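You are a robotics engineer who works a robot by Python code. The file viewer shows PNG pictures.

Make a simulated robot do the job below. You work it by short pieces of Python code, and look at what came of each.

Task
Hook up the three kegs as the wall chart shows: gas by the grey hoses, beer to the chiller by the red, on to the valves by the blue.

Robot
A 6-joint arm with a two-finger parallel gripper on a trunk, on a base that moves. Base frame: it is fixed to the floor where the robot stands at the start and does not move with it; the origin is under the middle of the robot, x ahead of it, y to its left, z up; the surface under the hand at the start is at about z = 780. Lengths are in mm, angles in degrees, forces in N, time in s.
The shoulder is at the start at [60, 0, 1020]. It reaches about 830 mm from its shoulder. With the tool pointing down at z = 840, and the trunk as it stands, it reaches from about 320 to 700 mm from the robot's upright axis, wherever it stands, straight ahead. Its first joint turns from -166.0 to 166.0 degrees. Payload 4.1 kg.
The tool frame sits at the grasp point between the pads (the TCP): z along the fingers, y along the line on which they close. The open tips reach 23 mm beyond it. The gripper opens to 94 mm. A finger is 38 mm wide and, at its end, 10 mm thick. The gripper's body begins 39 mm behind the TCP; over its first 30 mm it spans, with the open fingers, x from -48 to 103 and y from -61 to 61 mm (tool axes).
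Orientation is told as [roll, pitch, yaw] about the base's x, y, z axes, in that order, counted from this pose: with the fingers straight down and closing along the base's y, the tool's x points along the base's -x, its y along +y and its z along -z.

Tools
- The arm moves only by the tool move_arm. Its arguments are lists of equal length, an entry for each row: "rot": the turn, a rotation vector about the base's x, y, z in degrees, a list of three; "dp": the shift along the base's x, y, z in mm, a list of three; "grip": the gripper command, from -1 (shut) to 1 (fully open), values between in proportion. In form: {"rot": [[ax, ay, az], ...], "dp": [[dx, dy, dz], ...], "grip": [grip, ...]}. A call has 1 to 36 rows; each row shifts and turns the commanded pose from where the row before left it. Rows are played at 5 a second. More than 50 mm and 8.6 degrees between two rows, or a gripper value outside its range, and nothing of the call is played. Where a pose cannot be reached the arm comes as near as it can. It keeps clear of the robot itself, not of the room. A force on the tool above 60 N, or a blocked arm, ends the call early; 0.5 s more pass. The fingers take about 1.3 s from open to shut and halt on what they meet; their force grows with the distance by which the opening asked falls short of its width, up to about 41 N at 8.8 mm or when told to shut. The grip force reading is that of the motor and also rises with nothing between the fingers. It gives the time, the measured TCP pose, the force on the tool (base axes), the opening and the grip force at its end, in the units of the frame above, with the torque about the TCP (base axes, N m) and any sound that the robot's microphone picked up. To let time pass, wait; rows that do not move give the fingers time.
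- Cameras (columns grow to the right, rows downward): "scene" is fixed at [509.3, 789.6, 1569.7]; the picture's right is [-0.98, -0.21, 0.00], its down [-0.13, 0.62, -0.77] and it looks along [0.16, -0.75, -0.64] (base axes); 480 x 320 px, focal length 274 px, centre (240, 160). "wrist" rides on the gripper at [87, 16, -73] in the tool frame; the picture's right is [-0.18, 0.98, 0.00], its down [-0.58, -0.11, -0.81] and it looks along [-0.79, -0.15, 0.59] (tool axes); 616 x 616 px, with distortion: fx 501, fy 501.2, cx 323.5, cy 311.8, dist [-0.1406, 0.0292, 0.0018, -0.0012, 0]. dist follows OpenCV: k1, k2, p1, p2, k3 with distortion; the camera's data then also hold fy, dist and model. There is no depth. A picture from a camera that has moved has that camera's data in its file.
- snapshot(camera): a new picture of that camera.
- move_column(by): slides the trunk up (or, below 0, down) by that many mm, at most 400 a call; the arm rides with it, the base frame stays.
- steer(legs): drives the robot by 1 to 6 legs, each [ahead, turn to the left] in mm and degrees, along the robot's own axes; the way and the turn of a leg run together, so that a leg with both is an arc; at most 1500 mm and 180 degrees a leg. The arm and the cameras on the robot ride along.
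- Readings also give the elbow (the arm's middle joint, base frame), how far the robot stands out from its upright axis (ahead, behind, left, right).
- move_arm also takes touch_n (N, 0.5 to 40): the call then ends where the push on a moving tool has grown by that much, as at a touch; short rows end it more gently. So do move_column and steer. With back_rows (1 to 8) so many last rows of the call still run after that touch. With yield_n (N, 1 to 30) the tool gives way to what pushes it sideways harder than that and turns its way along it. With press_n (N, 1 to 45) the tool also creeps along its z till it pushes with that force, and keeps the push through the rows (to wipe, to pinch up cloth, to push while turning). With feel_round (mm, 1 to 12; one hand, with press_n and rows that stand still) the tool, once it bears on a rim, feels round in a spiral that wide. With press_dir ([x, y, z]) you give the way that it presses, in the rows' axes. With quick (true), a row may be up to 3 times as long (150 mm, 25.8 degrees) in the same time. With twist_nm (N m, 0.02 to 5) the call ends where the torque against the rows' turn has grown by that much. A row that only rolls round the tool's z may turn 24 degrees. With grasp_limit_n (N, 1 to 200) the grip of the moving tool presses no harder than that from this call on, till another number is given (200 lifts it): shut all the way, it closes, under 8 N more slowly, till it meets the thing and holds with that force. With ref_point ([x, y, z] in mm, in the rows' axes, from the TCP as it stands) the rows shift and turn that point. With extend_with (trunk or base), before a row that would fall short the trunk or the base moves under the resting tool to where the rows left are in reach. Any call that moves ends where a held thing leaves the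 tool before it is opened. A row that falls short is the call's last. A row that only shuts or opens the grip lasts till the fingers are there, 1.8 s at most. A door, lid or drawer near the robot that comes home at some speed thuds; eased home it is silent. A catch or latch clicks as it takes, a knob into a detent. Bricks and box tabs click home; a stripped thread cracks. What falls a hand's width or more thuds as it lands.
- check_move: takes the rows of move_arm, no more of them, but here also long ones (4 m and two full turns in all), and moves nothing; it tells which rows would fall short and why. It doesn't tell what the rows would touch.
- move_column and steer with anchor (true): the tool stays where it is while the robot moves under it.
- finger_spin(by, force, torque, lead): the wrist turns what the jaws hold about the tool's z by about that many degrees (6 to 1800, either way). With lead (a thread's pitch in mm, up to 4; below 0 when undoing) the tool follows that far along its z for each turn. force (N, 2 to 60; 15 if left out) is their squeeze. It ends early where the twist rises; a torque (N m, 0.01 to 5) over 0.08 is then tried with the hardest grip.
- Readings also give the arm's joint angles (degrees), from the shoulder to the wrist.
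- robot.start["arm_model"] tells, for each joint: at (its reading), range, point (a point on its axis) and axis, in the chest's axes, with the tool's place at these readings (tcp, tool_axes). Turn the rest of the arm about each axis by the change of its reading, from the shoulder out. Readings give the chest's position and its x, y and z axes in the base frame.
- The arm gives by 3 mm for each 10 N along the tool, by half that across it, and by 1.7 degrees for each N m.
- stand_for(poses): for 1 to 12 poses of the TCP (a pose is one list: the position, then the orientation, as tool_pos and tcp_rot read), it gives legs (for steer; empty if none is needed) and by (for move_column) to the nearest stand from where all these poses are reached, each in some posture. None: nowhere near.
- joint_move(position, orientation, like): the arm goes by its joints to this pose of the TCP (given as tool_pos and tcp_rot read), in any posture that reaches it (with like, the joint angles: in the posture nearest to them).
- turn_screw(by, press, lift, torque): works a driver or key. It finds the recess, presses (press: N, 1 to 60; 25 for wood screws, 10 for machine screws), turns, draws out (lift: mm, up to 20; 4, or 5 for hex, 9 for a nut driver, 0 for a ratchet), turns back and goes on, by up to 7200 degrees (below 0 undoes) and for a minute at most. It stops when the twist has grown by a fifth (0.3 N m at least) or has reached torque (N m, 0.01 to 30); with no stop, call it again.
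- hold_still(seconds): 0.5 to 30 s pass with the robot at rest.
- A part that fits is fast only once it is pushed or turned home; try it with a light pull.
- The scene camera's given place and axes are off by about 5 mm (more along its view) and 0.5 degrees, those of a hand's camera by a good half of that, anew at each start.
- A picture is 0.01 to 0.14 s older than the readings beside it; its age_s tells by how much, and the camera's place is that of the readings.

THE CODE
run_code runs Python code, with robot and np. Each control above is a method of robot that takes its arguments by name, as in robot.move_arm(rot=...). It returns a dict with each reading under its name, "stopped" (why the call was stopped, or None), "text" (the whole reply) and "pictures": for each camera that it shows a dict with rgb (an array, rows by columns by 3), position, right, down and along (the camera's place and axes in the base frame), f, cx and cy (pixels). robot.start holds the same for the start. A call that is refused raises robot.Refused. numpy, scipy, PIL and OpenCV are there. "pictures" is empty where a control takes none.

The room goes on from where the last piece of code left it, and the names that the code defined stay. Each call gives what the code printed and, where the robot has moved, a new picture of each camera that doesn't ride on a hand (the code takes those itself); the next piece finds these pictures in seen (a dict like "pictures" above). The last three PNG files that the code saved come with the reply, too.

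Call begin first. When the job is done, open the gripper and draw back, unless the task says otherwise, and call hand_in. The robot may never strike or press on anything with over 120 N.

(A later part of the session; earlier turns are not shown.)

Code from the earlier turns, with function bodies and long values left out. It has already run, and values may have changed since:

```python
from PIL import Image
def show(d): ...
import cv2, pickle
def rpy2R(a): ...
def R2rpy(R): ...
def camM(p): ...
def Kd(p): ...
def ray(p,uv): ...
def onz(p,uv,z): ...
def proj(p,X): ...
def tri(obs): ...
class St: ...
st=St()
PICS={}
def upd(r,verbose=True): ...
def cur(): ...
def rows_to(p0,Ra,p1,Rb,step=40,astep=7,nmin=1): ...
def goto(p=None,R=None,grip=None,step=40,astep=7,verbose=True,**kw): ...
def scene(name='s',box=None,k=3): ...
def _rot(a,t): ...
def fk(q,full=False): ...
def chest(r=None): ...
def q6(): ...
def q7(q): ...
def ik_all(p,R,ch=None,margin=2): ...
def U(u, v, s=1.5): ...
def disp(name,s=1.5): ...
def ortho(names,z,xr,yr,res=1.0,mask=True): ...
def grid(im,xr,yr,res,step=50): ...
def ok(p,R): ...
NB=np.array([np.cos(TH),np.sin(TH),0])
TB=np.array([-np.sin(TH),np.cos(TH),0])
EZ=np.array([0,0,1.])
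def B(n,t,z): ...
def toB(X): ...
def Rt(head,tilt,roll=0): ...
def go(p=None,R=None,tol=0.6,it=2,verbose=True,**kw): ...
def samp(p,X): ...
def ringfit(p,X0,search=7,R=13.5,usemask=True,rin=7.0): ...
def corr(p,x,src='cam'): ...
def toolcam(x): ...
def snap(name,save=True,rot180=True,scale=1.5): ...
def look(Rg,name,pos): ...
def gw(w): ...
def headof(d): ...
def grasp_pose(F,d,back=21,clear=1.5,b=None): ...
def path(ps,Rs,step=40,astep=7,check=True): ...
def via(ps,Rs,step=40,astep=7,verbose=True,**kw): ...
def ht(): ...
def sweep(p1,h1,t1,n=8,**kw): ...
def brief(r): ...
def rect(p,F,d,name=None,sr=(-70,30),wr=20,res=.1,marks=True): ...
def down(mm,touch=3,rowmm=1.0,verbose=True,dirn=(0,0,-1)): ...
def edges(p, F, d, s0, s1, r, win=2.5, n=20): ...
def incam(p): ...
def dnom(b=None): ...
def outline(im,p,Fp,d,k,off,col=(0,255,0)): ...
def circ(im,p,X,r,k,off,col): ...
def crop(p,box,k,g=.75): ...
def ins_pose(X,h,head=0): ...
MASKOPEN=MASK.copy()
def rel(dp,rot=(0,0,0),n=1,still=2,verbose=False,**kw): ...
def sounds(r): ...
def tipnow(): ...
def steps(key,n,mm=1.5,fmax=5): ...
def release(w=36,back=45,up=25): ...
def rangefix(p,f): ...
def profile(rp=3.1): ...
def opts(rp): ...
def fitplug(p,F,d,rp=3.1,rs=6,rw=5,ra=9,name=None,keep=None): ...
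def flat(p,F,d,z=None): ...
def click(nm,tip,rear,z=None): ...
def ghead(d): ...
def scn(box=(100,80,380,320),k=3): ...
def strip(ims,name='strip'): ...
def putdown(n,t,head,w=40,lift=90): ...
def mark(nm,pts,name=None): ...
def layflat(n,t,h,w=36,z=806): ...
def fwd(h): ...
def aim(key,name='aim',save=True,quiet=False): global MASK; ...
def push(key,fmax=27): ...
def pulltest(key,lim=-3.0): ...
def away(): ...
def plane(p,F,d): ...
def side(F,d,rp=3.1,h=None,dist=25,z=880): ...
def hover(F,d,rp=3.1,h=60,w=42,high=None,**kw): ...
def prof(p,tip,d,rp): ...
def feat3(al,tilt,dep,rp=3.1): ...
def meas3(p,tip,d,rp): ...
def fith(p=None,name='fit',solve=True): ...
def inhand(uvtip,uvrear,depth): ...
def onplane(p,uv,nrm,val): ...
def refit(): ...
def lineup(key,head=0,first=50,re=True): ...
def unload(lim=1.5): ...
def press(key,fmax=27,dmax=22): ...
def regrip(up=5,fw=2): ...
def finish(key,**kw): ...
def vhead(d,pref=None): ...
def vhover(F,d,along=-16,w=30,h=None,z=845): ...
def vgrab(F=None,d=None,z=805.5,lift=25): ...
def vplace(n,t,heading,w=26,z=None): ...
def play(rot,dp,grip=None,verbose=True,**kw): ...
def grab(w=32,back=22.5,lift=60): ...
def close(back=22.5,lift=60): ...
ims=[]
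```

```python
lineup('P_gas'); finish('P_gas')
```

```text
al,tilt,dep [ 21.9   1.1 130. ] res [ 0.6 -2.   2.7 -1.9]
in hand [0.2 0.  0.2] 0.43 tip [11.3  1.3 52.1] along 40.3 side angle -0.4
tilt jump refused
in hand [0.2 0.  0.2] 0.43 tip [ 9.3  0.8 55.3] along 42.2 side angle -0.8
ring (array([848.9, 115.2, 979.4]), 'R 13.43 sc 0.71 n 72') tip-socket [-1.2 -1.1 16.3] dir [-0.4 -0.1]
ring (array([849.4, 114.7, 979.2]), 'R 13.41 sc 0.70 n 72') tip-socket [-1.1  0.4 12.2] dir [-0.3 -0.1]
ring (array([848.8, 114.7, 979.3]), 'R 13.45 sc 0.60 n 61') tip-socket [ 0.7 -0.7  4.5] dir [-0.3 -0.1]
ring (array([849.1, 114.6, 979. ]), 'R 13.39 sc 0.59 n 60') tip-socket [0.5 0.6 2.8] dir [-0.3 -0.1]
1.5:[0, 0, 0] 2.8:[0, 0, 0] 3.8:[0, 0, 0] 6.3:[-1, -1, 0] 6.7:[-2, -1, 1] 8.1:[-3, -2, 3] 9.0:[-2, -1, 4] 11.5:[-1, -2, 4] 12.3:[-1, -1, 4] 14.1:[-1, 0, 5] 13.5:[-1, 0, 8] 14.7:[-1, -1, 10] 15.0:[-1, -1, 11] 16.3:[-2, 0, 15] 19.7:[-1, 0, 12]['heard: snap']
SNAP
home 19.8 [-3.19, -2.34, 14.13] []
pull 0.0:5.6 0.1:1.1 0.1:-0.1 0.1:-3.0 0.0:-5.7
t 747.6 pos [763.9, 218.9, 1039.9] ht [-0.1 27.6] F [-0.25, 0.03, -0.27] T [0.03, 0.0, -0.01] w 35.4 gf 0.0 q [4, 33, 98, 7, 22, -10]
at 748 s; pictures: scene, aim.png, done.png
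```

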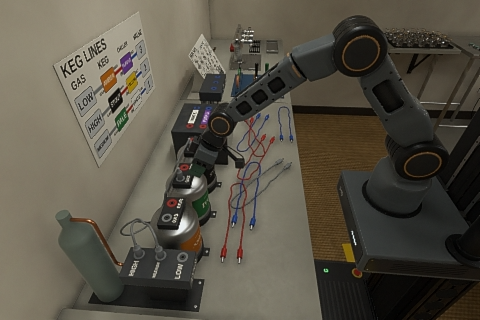

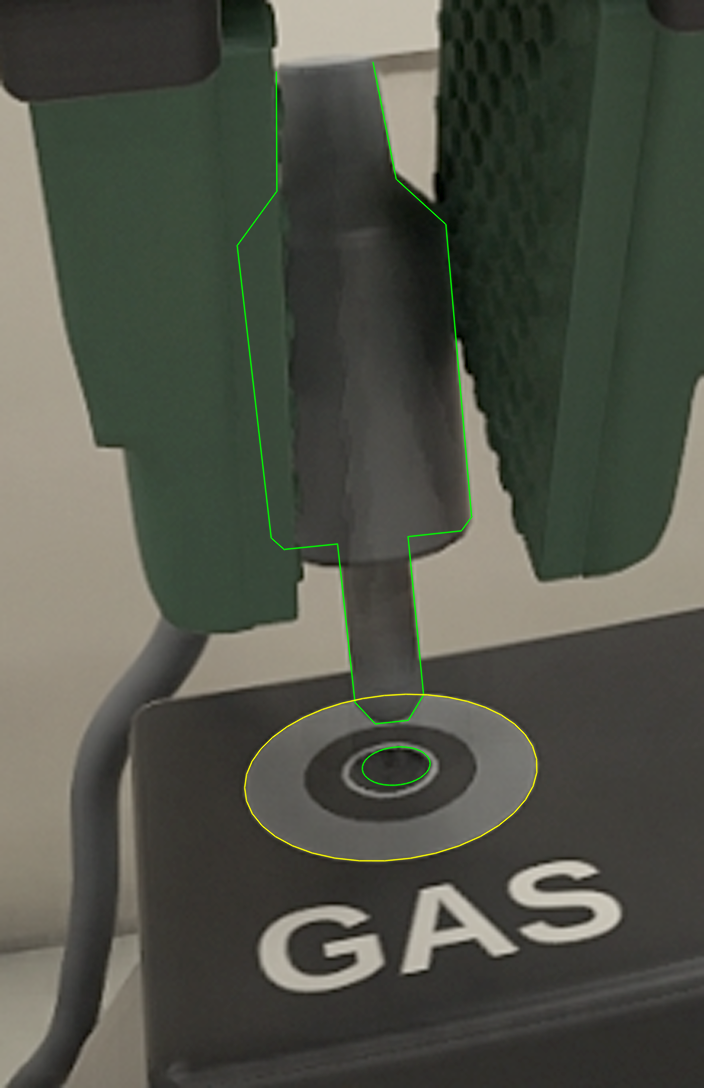

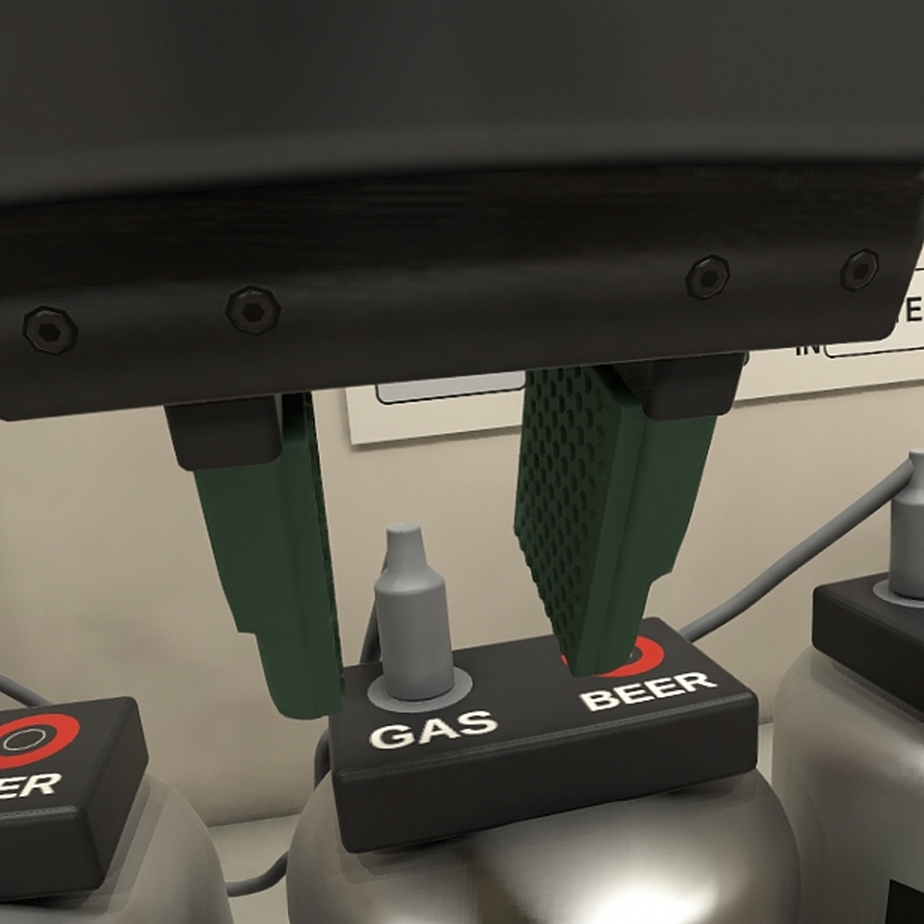

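```python
away()
names=[]
for i,t in enumerate([230,130,30,-70,-170,-270]):
    sweep(B(600,t,960),10,-25,step=35,grip=1,verbose=False); snap('m%d'%i,save=False); names.append('m%d'%i)
def ortho(names,z,nr,tr,res=1.0):
    ns=np.arange(nr[1],nr[0],-res); ts=np.arange(tr[1],tr[0],-res)
    N,T=np.meshgrid(ns,ts,indexing='ij'); G=N.reshape(-1,1)*NB+T.reshape(-1,1)*TB+z*EZ
    out=np.zeros(N.shape+(3,),np.uint8); best=np.full(N.shape,1e9)
    for n in names:
        p=PICS[n]; c=(G-p['position'])@camM(p).T; x=c[:,0]/c[:,2];y=c[:,1]/c[:,2];r2=x*x+y*y
        K,D=Kd(p); f=1+D[0]*r2+D[1]*r2*r2
        u=(K[0,0]*(x*f+2*D[2]*x*y+D[3]*(r2+2*x*x))+K[0,2]).reshape(N.shape).astype('f4'); v=(K[1,1]*(y*f+D[2]*(r2+2*y*y)+2*D[3]*x*y)+K[1,2]).reshape(N.shape).astype('f4')
        im=cv2.remap(p['rgb'],u,v,cv2.INTER_CUBIC)
        ok_=(u>0)&(u<615)&(v>0)&(v<615)&(c[:,2]>0).reshape(N.shape)&(r2<1.5).reshape(N.shape)&(cv2.remap(MASKOPEN,u,v,cv2.INTER_NEAREST)==0)
        d=np.linalg.norm(c,axis=1).reshape(N.shape); s=ok_&(d<best); out[s]=im[s]; best[s]=d[s]
    return grid(out,nr,tr,res)
Image.fromarray(ortho(names,785,(440,790),(-400,330),.45)).save('map.png')
```

```text
at 762 s; pictures: scene, map.png
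```

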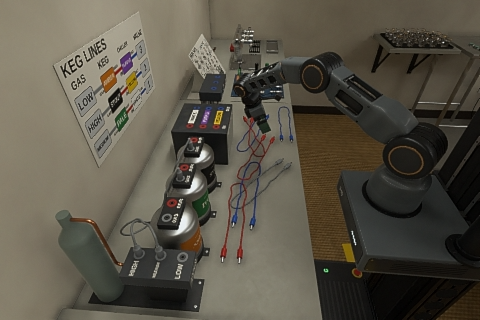

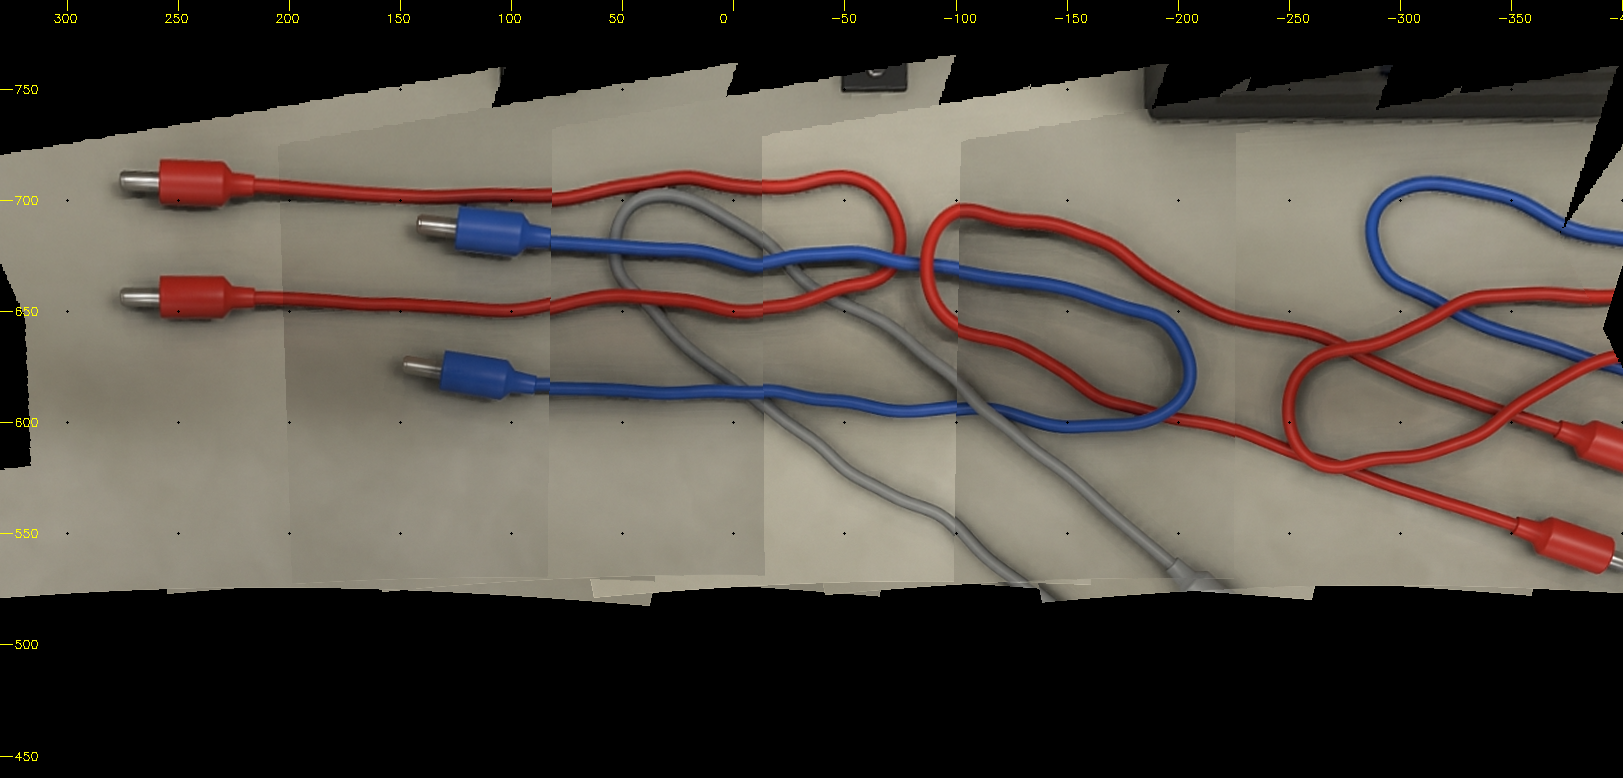

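```python
sweep(B(500,-160,930),53,-60,step=35,grip=gw(60)); snap('b1')
```

```text
B [ 502.6 -157.5  930.3] t 764.5 pos [519.3, -87.8, 930.3] ht [ 53.8 -60. ] F [0.07, -0.32, 0.0] T [-0.03, -0.03, 0.01] w 60.0 gf 0.1 q [26, 50, 111, -70, 65, -21]
at 765 s; pictures: scene, b1.png
```

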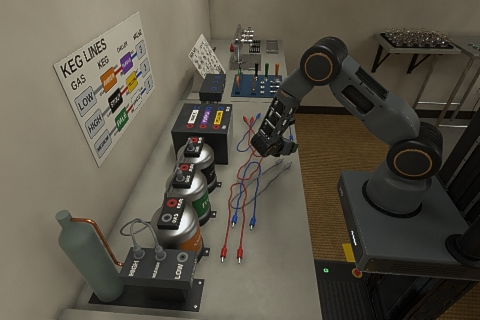

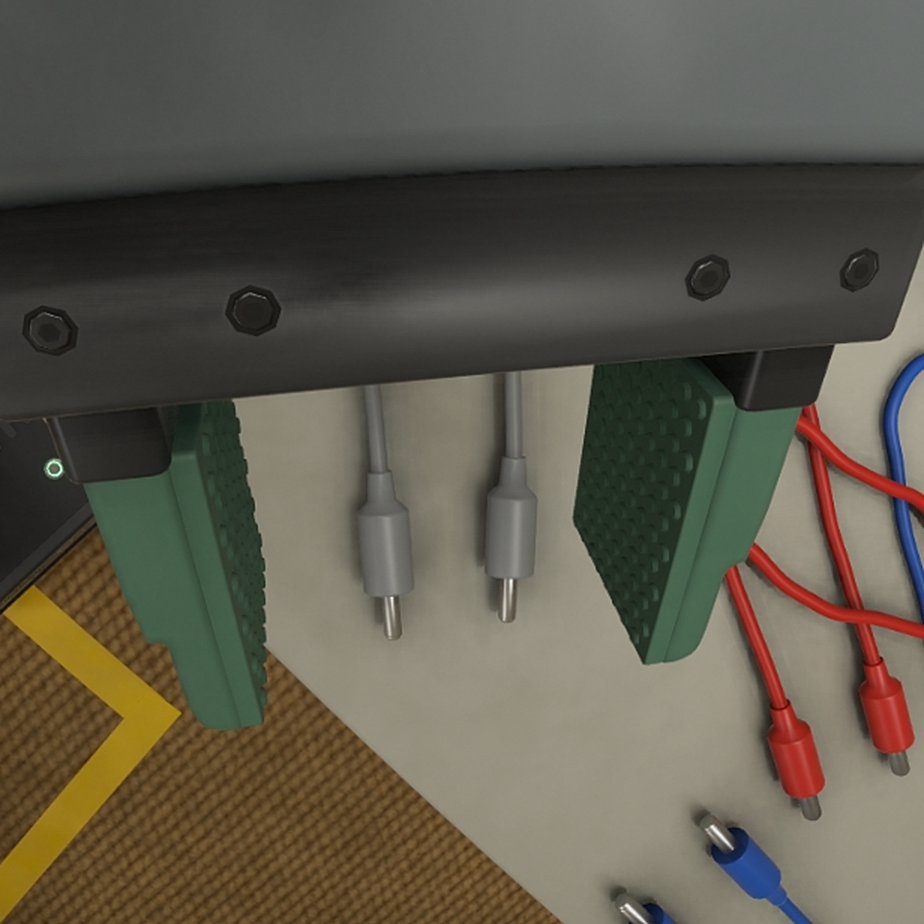

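```python
F,d=click('b1',(394,638),(379,472))
hover(F,d,w=36); grab()
```

```text
plug F [ 472.6 -202.1  788. ] head -126.8 len 59.3
fit [-0.3 -0.2 -0.3] 0.218 [ 472.6 -201.7  788. ] -127.1
fit [-0.3 -0.3  0. ] 0.24
  [stop] stopped in row 10: the force on the tool changed by as much 
corner z 779.5 F [0.2, -1.7, 0.4]
width 15.9 [0.21, -0.01, 0.2]
t 776.2 pos [511.9, -106.7, 869.4] ht [ 52.8 -60. ] F [0.24, 0.31, 0.23] T [0.03, -0.01, 0.0] w 15.8 gf 41.2 q [28, 60, 105, -74, 63, -17]  
al,tilt,dep [ 23.  -2. 131.] res [ 0.1 -0.4  0.5 -0.4]
in hand [ 2.  -0.2  0.3] 0.347 tip [ 9.2  1.1 54.9] along 41.7 side angle -0.6
at 777 s; pictures: scene, hv.png, fit.png
```

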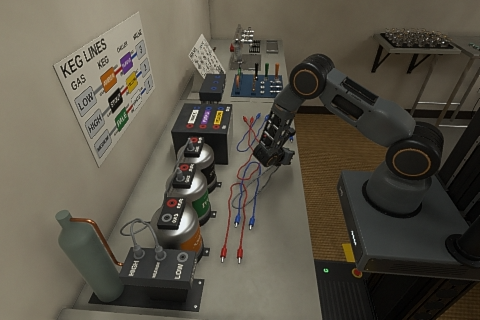

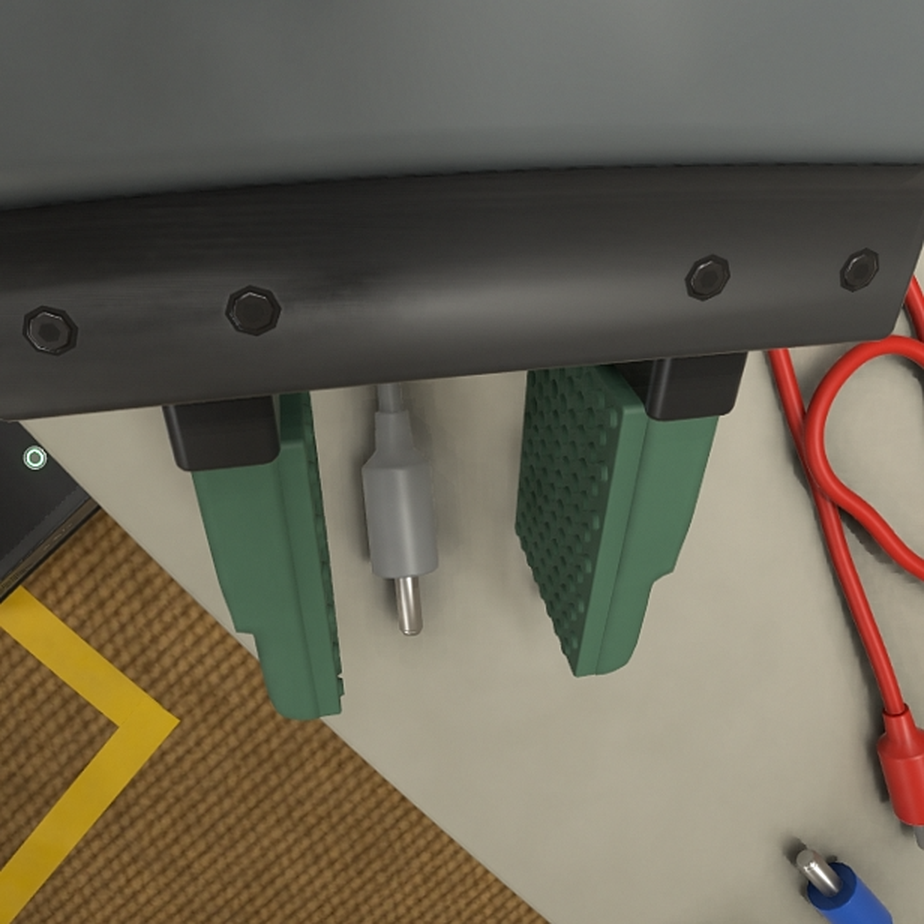

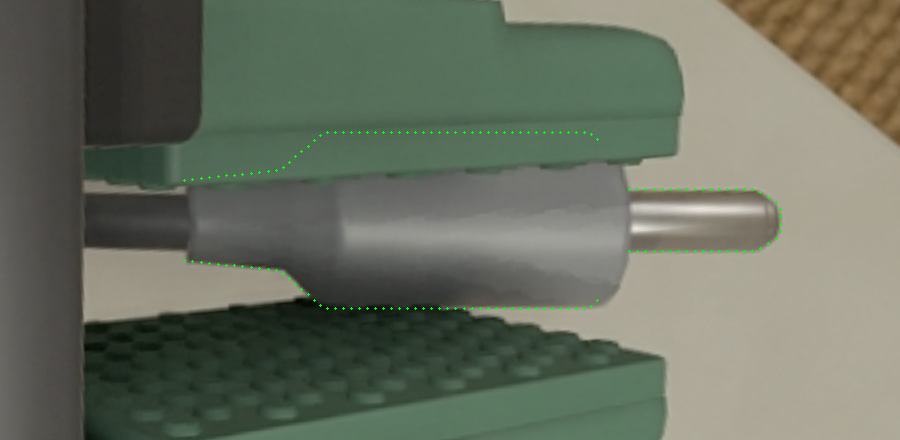

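```python
ims=[]
sweep(B(470,-40,870),10,-60,step=12,astep=4,verbose=False)
sweep(B(470,160,870),-30,-60,step=12,astep=4,verbose=False); ims.append(scn((190,130,340,300),4))
sweep(B(470,330,880),-60,-60,step=12,astep=4); ims.append(scn((190,130,340,300),4))
strip(ims)
```

```text
B [469.7 329.5 880.7] t 789.5 pos [420.6, 390.2, 880.7] ht [-60.1 -60.2] F [0.36, 0.56, -0.39] T [0.02, 0.04, -0.02] w 16.0 gf 40.9 q [-10, 54, 124, 68, 61, 2]
at 790 s; pictures: scene, strip.png
```

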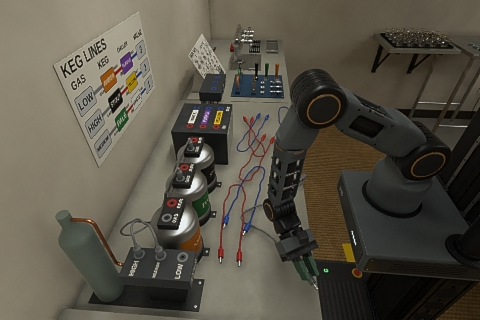

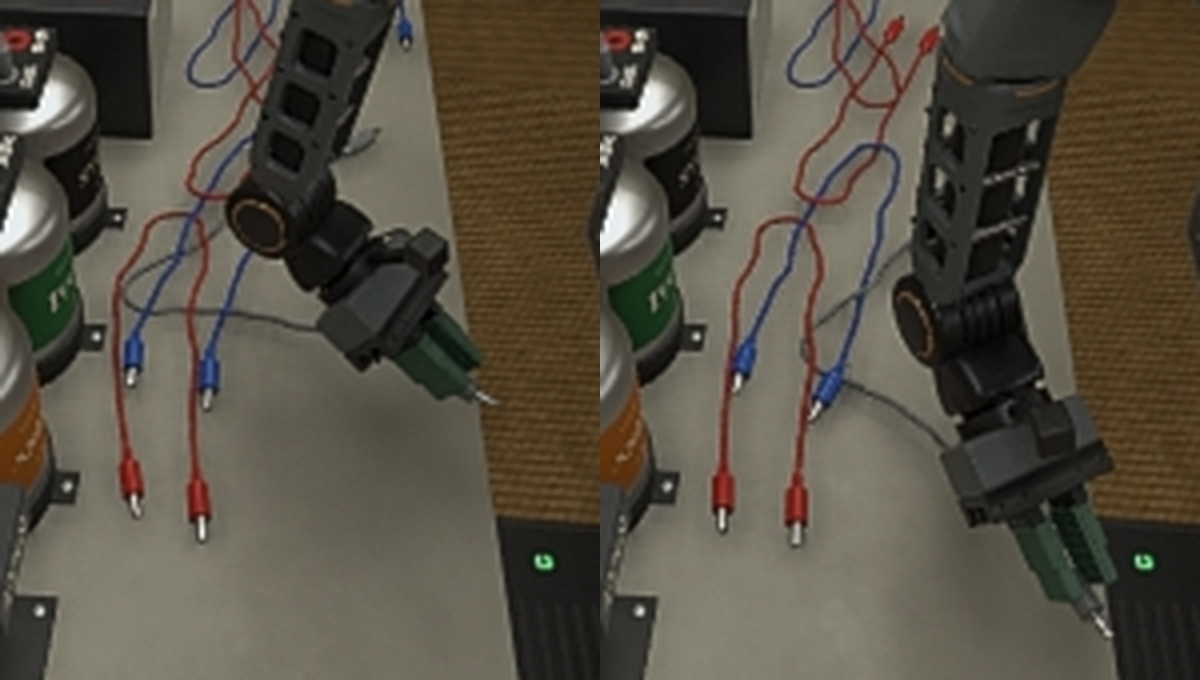

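```python
ims=[]
sweep(B(440,430,890),-65,-60,step=10,astep=4,verbose=False); ims.append(scn((190,130,340,300),4))
sweep(B(440,440,1000),-65,-45,step=10,astep=4); ims.append(scn((190,130,340,300),4))
strip(ims)
```

```text
B [441.6 441.7 998.9] t 803.1 pos [377.6, 497.6, 998.9] ht [-65.3 -45. ] F [0.11, -0.22, 0.39] T [0.0, -0.01, -0.03] w 16.1 gf 41.3 q [-35, 24, 134, 77, 46, 32]
at 804 s; pictures: scene, strip.png
```

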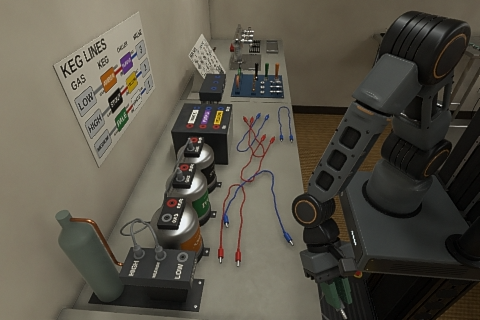

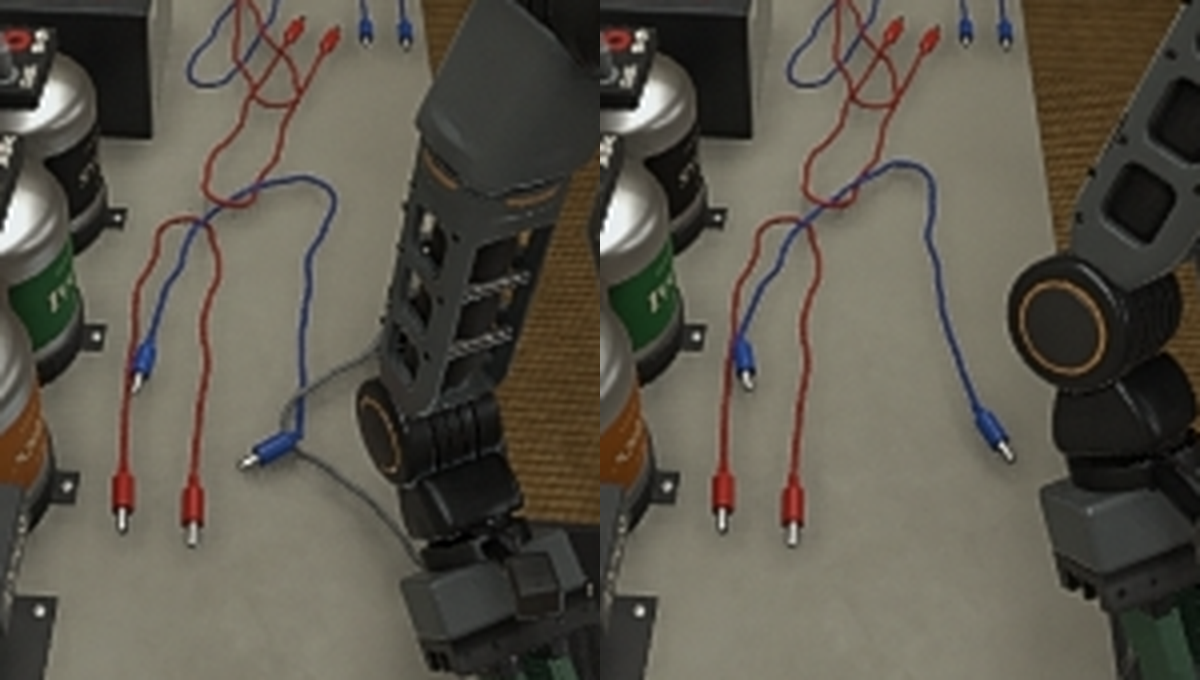

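```python
ims=[]
sweep(B(480,450,1200),-50,0,step=15,astep=4,touch_n=3); ims.append(scn((190,60,400,320),3))
sweep(B(500,380,1480),-10,35,step=15,astep=4,touch_n=3); ims.append(scn((190,60,400,320),3))
strip(ims)
```

```text
B [ 479.8  447.2 1202.1] t 817.0 pos [414.7, 508.2, 1202.1] ht [-49.7  -0.3] F [0.18, -0.31, -0.44] T [0.04, 0.0, 0.0] w 15.8 gf 40.7 q [-51, 5, 104, 0, 71, 100]  
B [ 498.4  379.4 1479.9] t 830.1 pos [442.3, 443.5, 1479.9] ht [-10.3  35.5] F [-0.16, -0.05, -0.55] T [0.04, 0.06, -0.01] w 15.8 gf 40.5 q [-57, -6, 74, -32, 95, 59]
at 831 s; pictures: scene, strip.png
```

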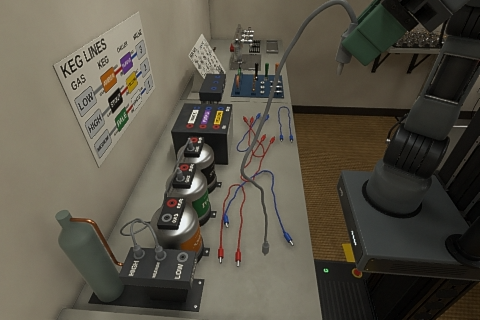

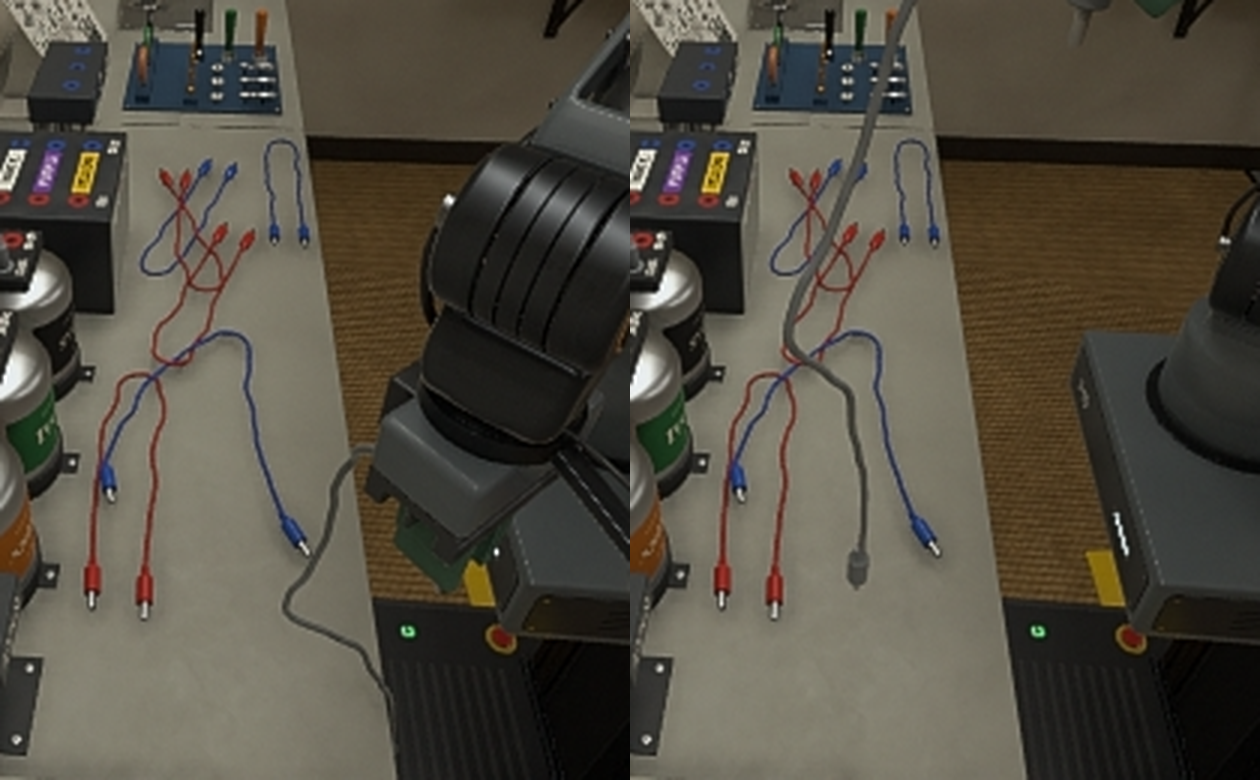

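```python
ims=[]
sweep(B(525,40,1440),-10,35,step=15,astep=4,verbose=False); robot.hold_still(seconds=2)
sweep(B(525,50,1305),-15,35,step=8,astep=4,verbose=False); ims.append(scn((200,130,340,290),4))
sweep(B(525,170,1250),-25,33,step=8,astep=4,verbose=False); ims.append(scn((200,130,340,290),4))
sweep(B(560,380,1170),-45,30,step=10,astep=4); ims.append(scn((200,130,340,290),4))
strip(ims)
```

```text
B [ 561.1  382.7 1170.7] t 858.9 pos [504.0, 455.3, 1170.7] ht [-45.3  29.8] F [-0.47, -0.03, -0.36] T [0.03, 0.03, -0.03] w 15.8 gf 41.2 q [-48, 10, 108, -33, 67, 107]
at 860 s; pictures: scene, strip.png
```

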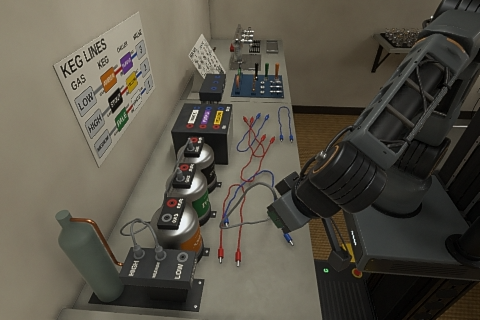

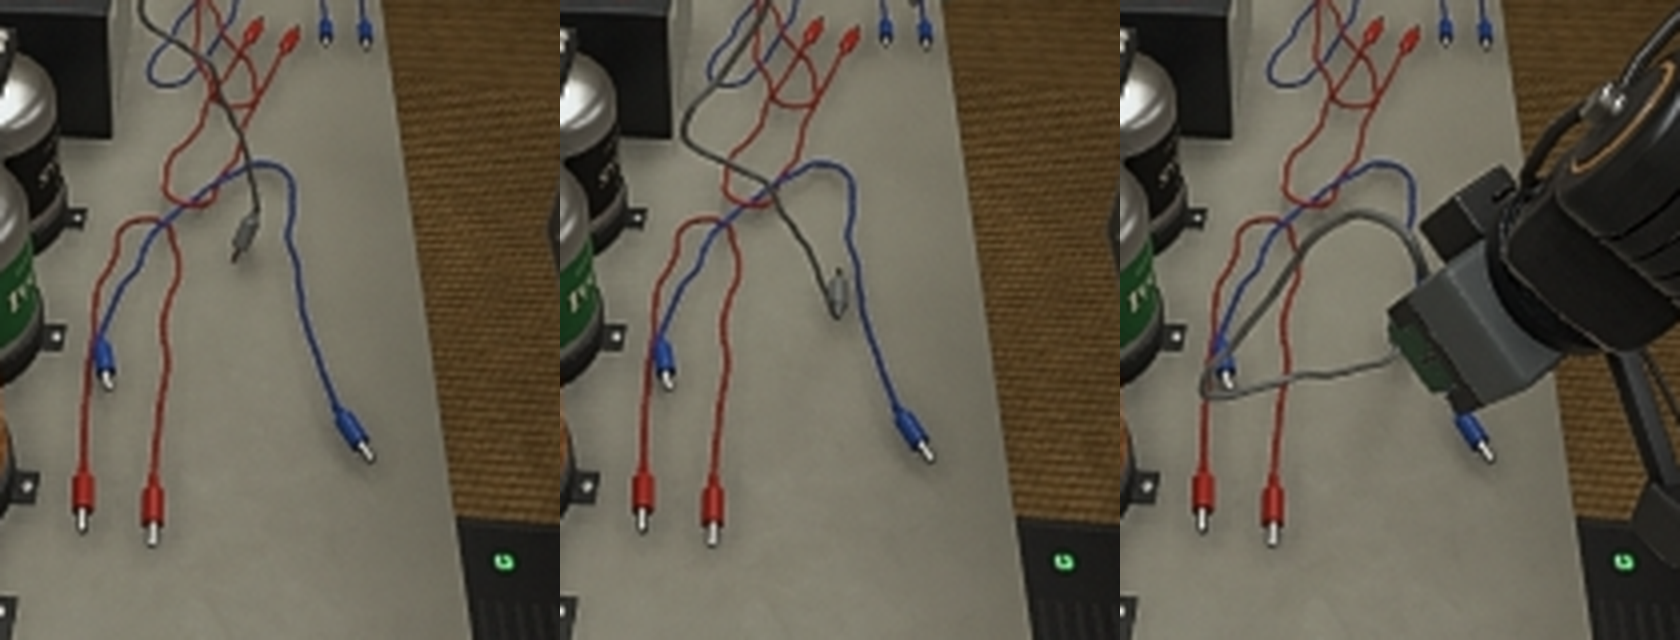

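```python
sweep(B(750,390,1090),-45,29,step=12,astep=4)
lineup('LOW',head=-45); scn((100,130,340,320),4).save('s.png')
```

```text
B [ 751.2  387.3 1088.3] t 865.3 pos [691.7, 485.7, 1088.3] ht [-44.8  29.4] F [-0.23, -0.05, -0.34] T [0.01, 0.02, 0.0] w 15.8 gf 41.1 q [-34, 42, 74, -33, 62, 94]  
al,tilt,dep [ 23.5   1.2 130.6] res [ 0.4 -1.2  1.5 -1.1]
in hand [1.8 0.8 0.2] 0.31 tip [11.7  0.6 53.7] along 42.0 side angle -0.4
tilt jump refused
in hand [1.8 0.8 0.2] 0.31 tip [10.1  0.2 56.5] along 43.5 side angle -0.8
ring (array([788.2, 359.5, 949.6]), 'R 13.39 sc 0.84 n 72') tip-socket [-2.2  0.7 20. ] dir [-0.3 -0.1]
ring (array([787.9, 359.5, 950.3]), 'R 13.50 sc 0.83 n 72') tip-socket [ 0.6 -0.3 11.5] dir [-0.3 -0.1]
ring (array([788.6, 360.2, 948.8]), 'R 13.28 sc 0.76 n 65') tip-socket [-0.2 -0.1  4.9] dir [-0.4 -0.1]
at 870 s; pictures: scene, aim.png, s.png
```

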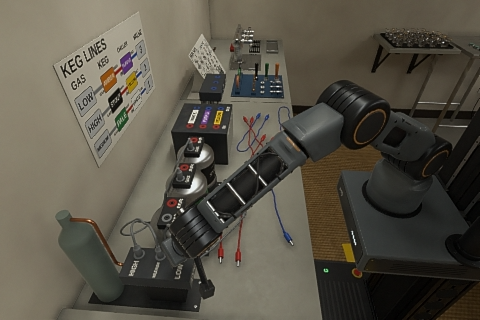

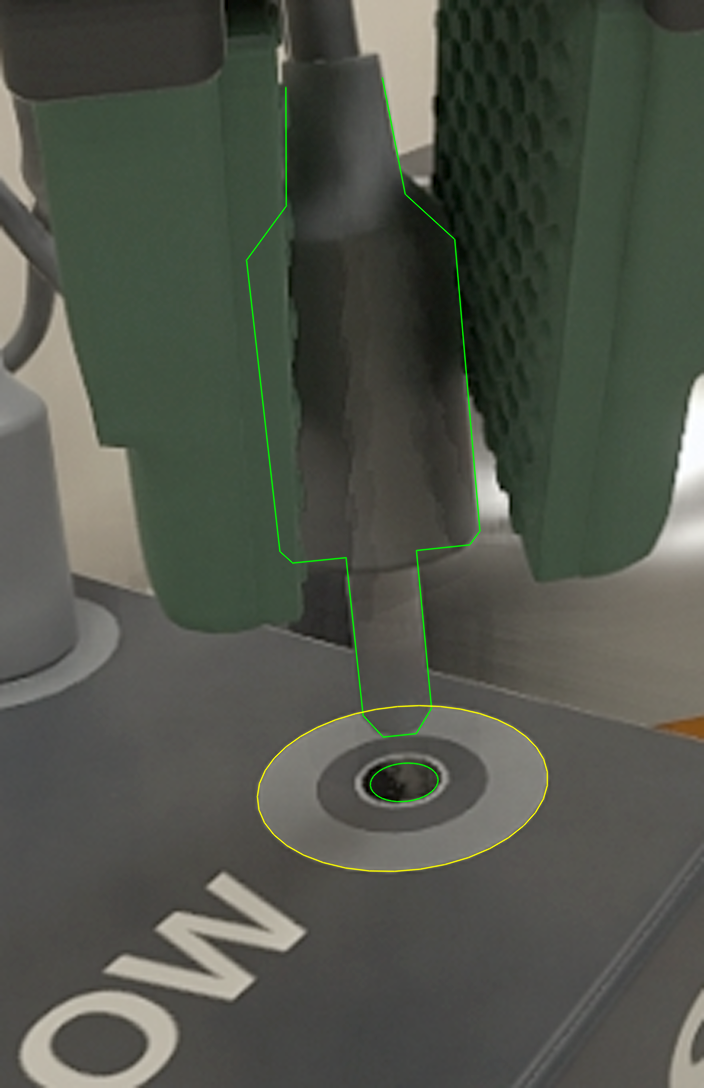

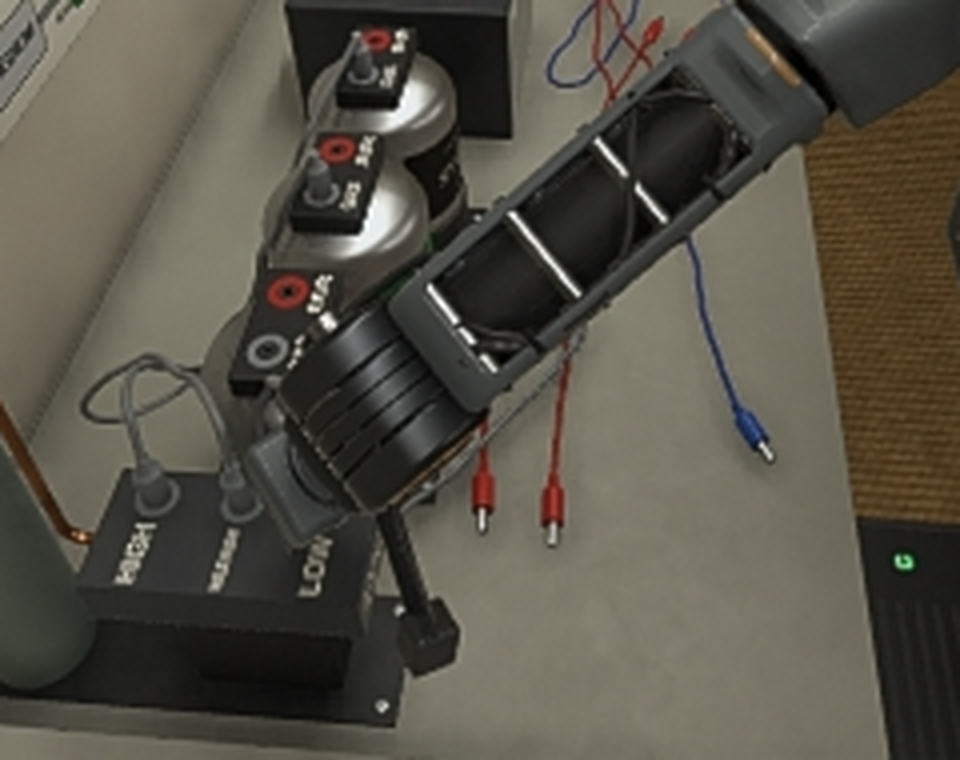

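```python
print(prof(PICS['aim'],st.tip,st.d,3.1))
rel([0,0,18],n=3)
st.tilt=3.0; st.depth=130.8; fith(name=None,solve=False)
lineup('LOW',head=-45,first=None,re=False); finish('LOW')
```

```text
{'tip': np.float64(20.54999999999599), 'rim': np.float64(1.8499999999970527), 'rear': np.float64(-44.00000000000034)}
in hand [ 0.1 -0.1 -0.1] 0.32 tip [12.4  0.8 52.7] along 41.4 side angle -0.0
ring (array([788.8, 360.7, 949.8]), 'R 13.45 sc 0.82 n 72') tip-socket [ 1.3 -0.9 15.8] dir [ 0.2 -0.2]
ring (array([788.7, 360.3, 950.2]), 'R 13.53 sc 0.79 n 72') tip-socket [-0.7 -0.6 11.5] dir [ 0.2 -0.1]
ring (array([787.5, 359.5, 949.8]), 'R 13.48 sc 0.75 n 69') tip-socket [-0.1  0.   5.9] dir [ 0.3 -0.1]
ring (array([788.6, 360.4, 948.5]), 'R 13.24 sc 0.69 n 66') tip-socket [ 0.9 -0.9  3.7] dir [ 0.2 -0.1]
-1.9:[0, 0, 0] -0.0:[0, 0, 0] 1.5:[0, 0, -1] 1.7:[0, 0, 0] 4.9:[3, 1, 2] 6.2:[1, 0, 4] 7.9:[1, -1, 3] 10.7:[1, -1, 3] 11.5:[0, 0, 4] 12.3:[1, -2, 7] 13.1:[0, -1, 11] 13.3:[0, -2, 12] 16.8:[0, 0, 11]['heard: snap']
SNAP
home 17.5 [-0.38, 0.14, 10.16] []
pull 0.1:2.8 -0.0:0.6 0.0:-4.0
t 896.0 pos [680.3, 501.9, 1006.8] ht [-44.7  33.2] F [-0.25, 0.36, 0.16] T [0.02, 0.0, -0.01] w 36.2 gf 0.1 q [-37, 49, 77, -41, 55, 106]
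at 896 s; pictures: scene, aim.png, done.png
```

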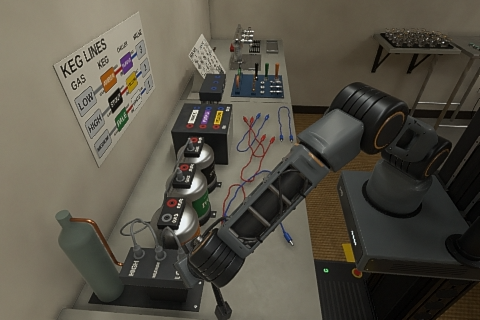

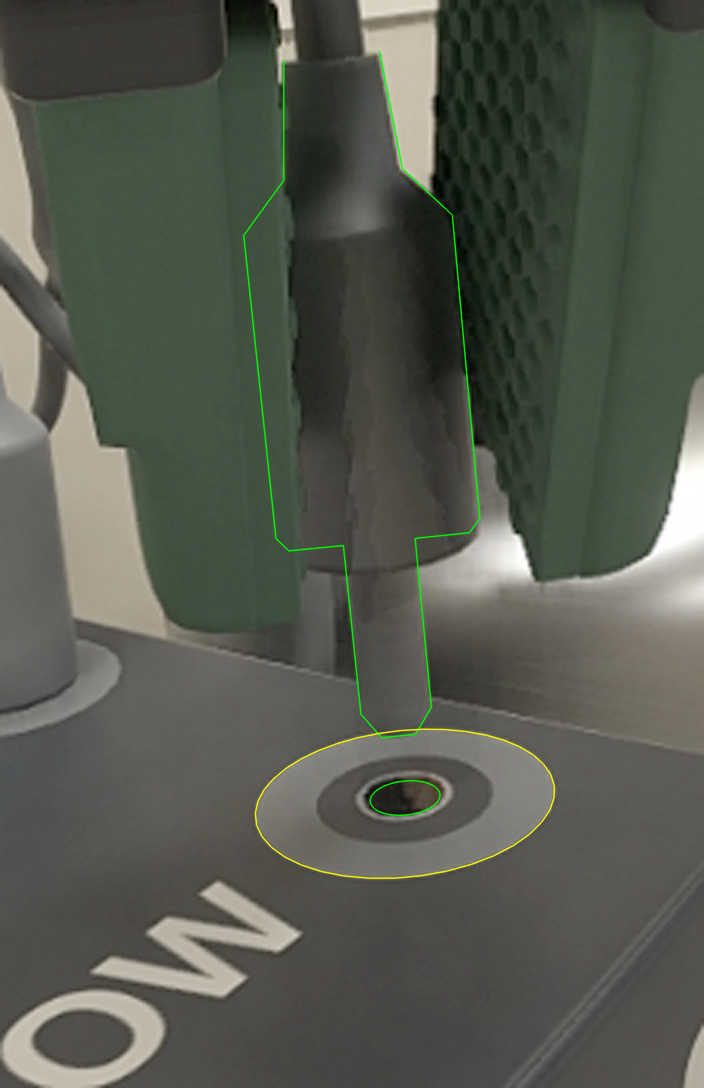

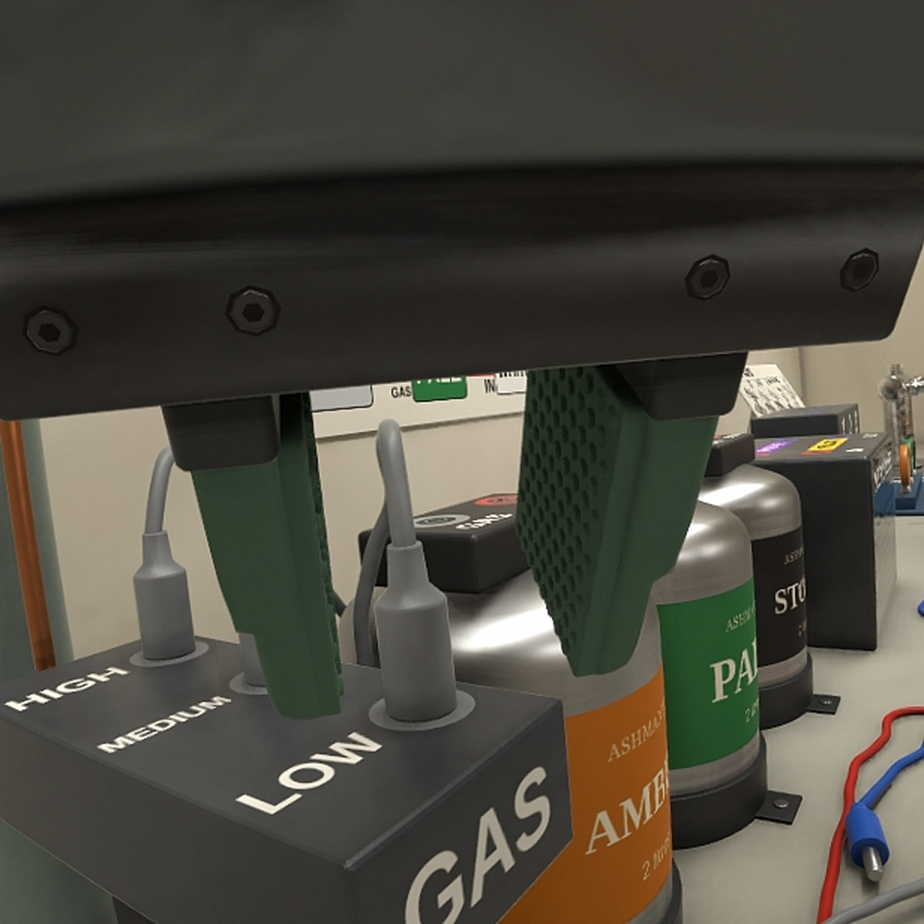

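```python
away()
sweep(B(620,130,1020),10,-20,step=30,grip=1); snap('b1')
```

```text
B [ 620.4  130.1 1023.3] t 901.9 pos [597.0, 213.1, 1023.3] ht [  9.6 -19.9] F [-0.09, -0.15, 0.26] T [0.01, 0.04, -0.03] w 94.0 gf 0.0 q [0, 30, 105, -4, 65, -8]
at 902 s; pictures: scene, b1.png
```

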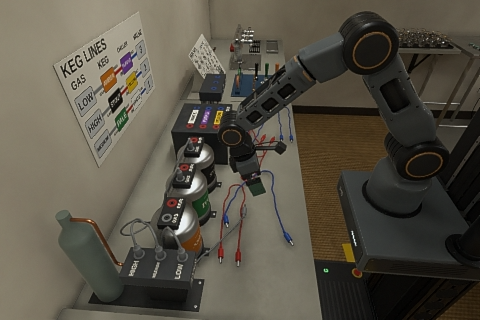

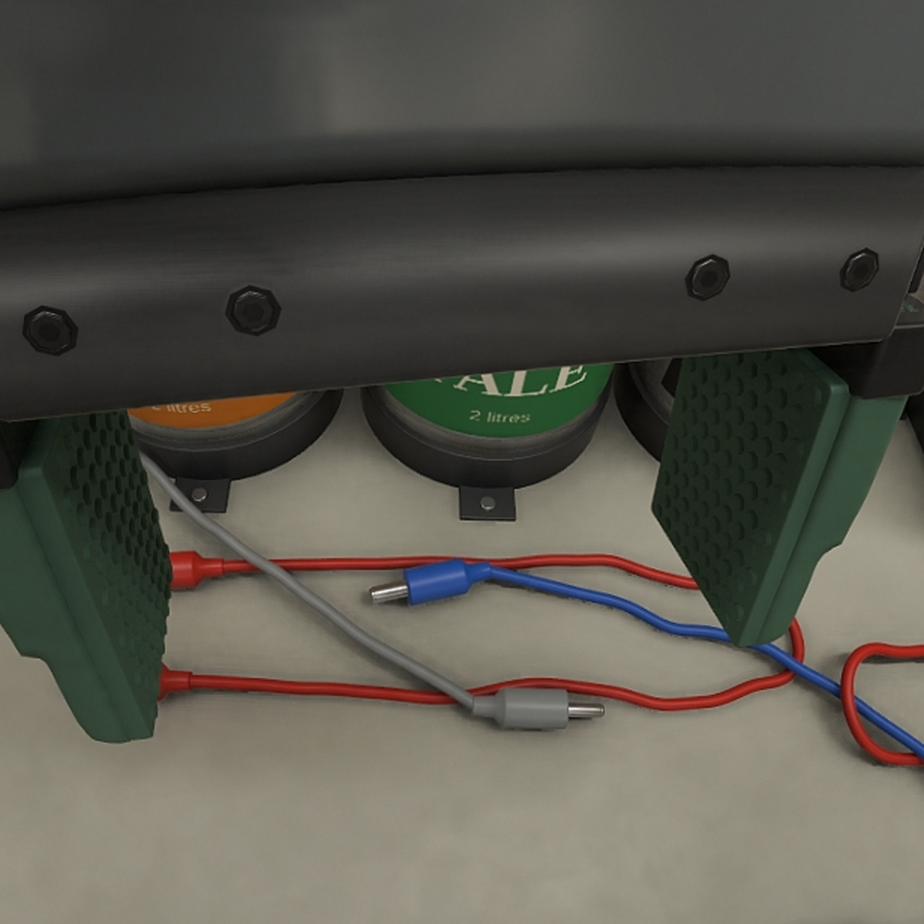

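```python
F,d=click('b1',(604,711),(474,706))
vhover(F,d,along=-15,w=30,h=headof(-d))
```

```text
plug F [651.3  56.  788. ] head -92.1 len 59.3
at 908 s; pictures: scene, hv.png
```

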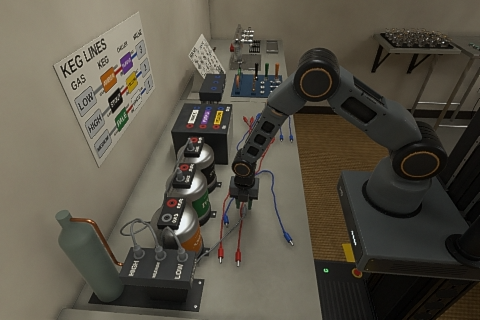

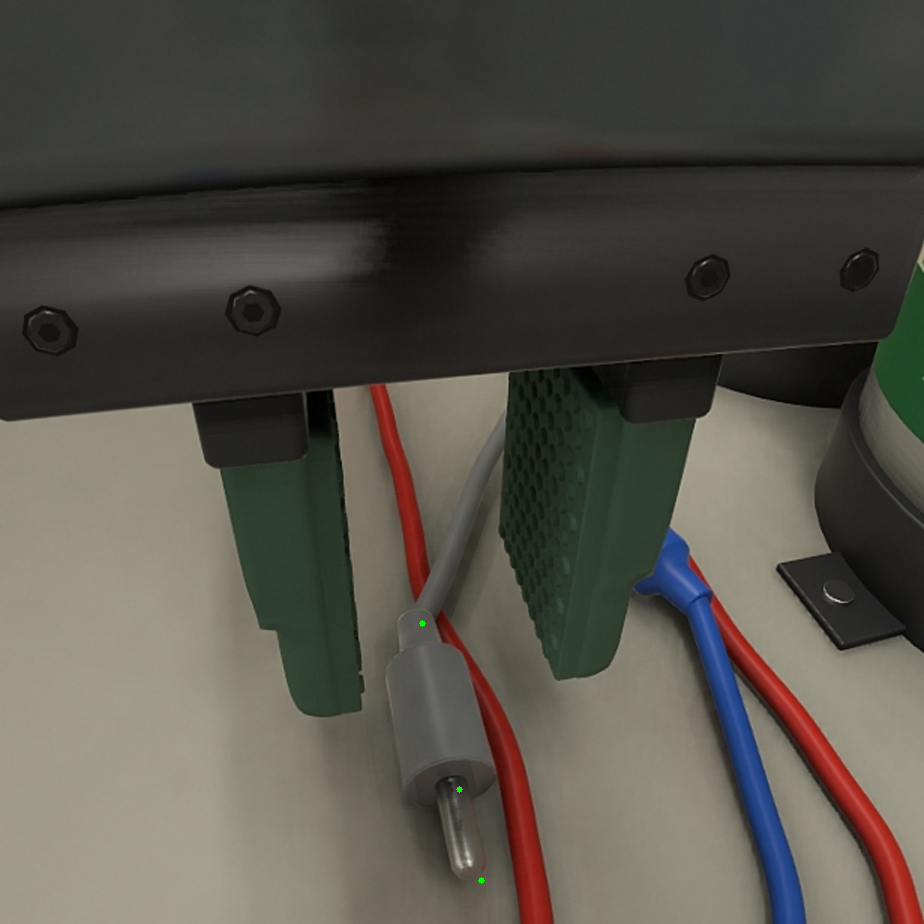

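```python
F,d=click('hv',(467,868),(416,621),z=788.5)
vgrab(F,d,z=809.5,lift=15)
vplace(595,95,-110)
sweep(B(605,135,900),70,-60,step=25,grip=gw(44)); snap('b1')
```

```text
plug F [649.7  57.5 788.5] head -92.8 len 58.1
B [649.9  72.  812.2] t 911.1 pos [634.1, 159.5, 812.2] ht [87.2  0.1] F [0.04, -0.37, 0.37] T [-0.03, -0.01, 0.01] w 29.5 gf 0.1 q [9, 56, 104, 0, 20, -98]  
t 912.7 pos [634.0, 159.5, 812.2] ht [87.2  0.1] F [0.14, -0.04, 0.07] T [0.0, 0.0, 0.0] w 16.3 gf 40.9 q [9, 56, 104, 0, 20, -98]  
  [stop] stopped in row 10: the force on the tool changed by as much 
B [606.7 136.3 899.3] t 925.9 pos [582.6, 217.4, 899.3] ht [ 70.1 -60.2] F [-0.04, 0.08, 0.34] T [0.04, -0.02, 0.01] w 43.5 gf 0.1 q [-18, 58, 98, -46, 76, -19]
at 926 s; pictures: scene, put.png, b1.png
```

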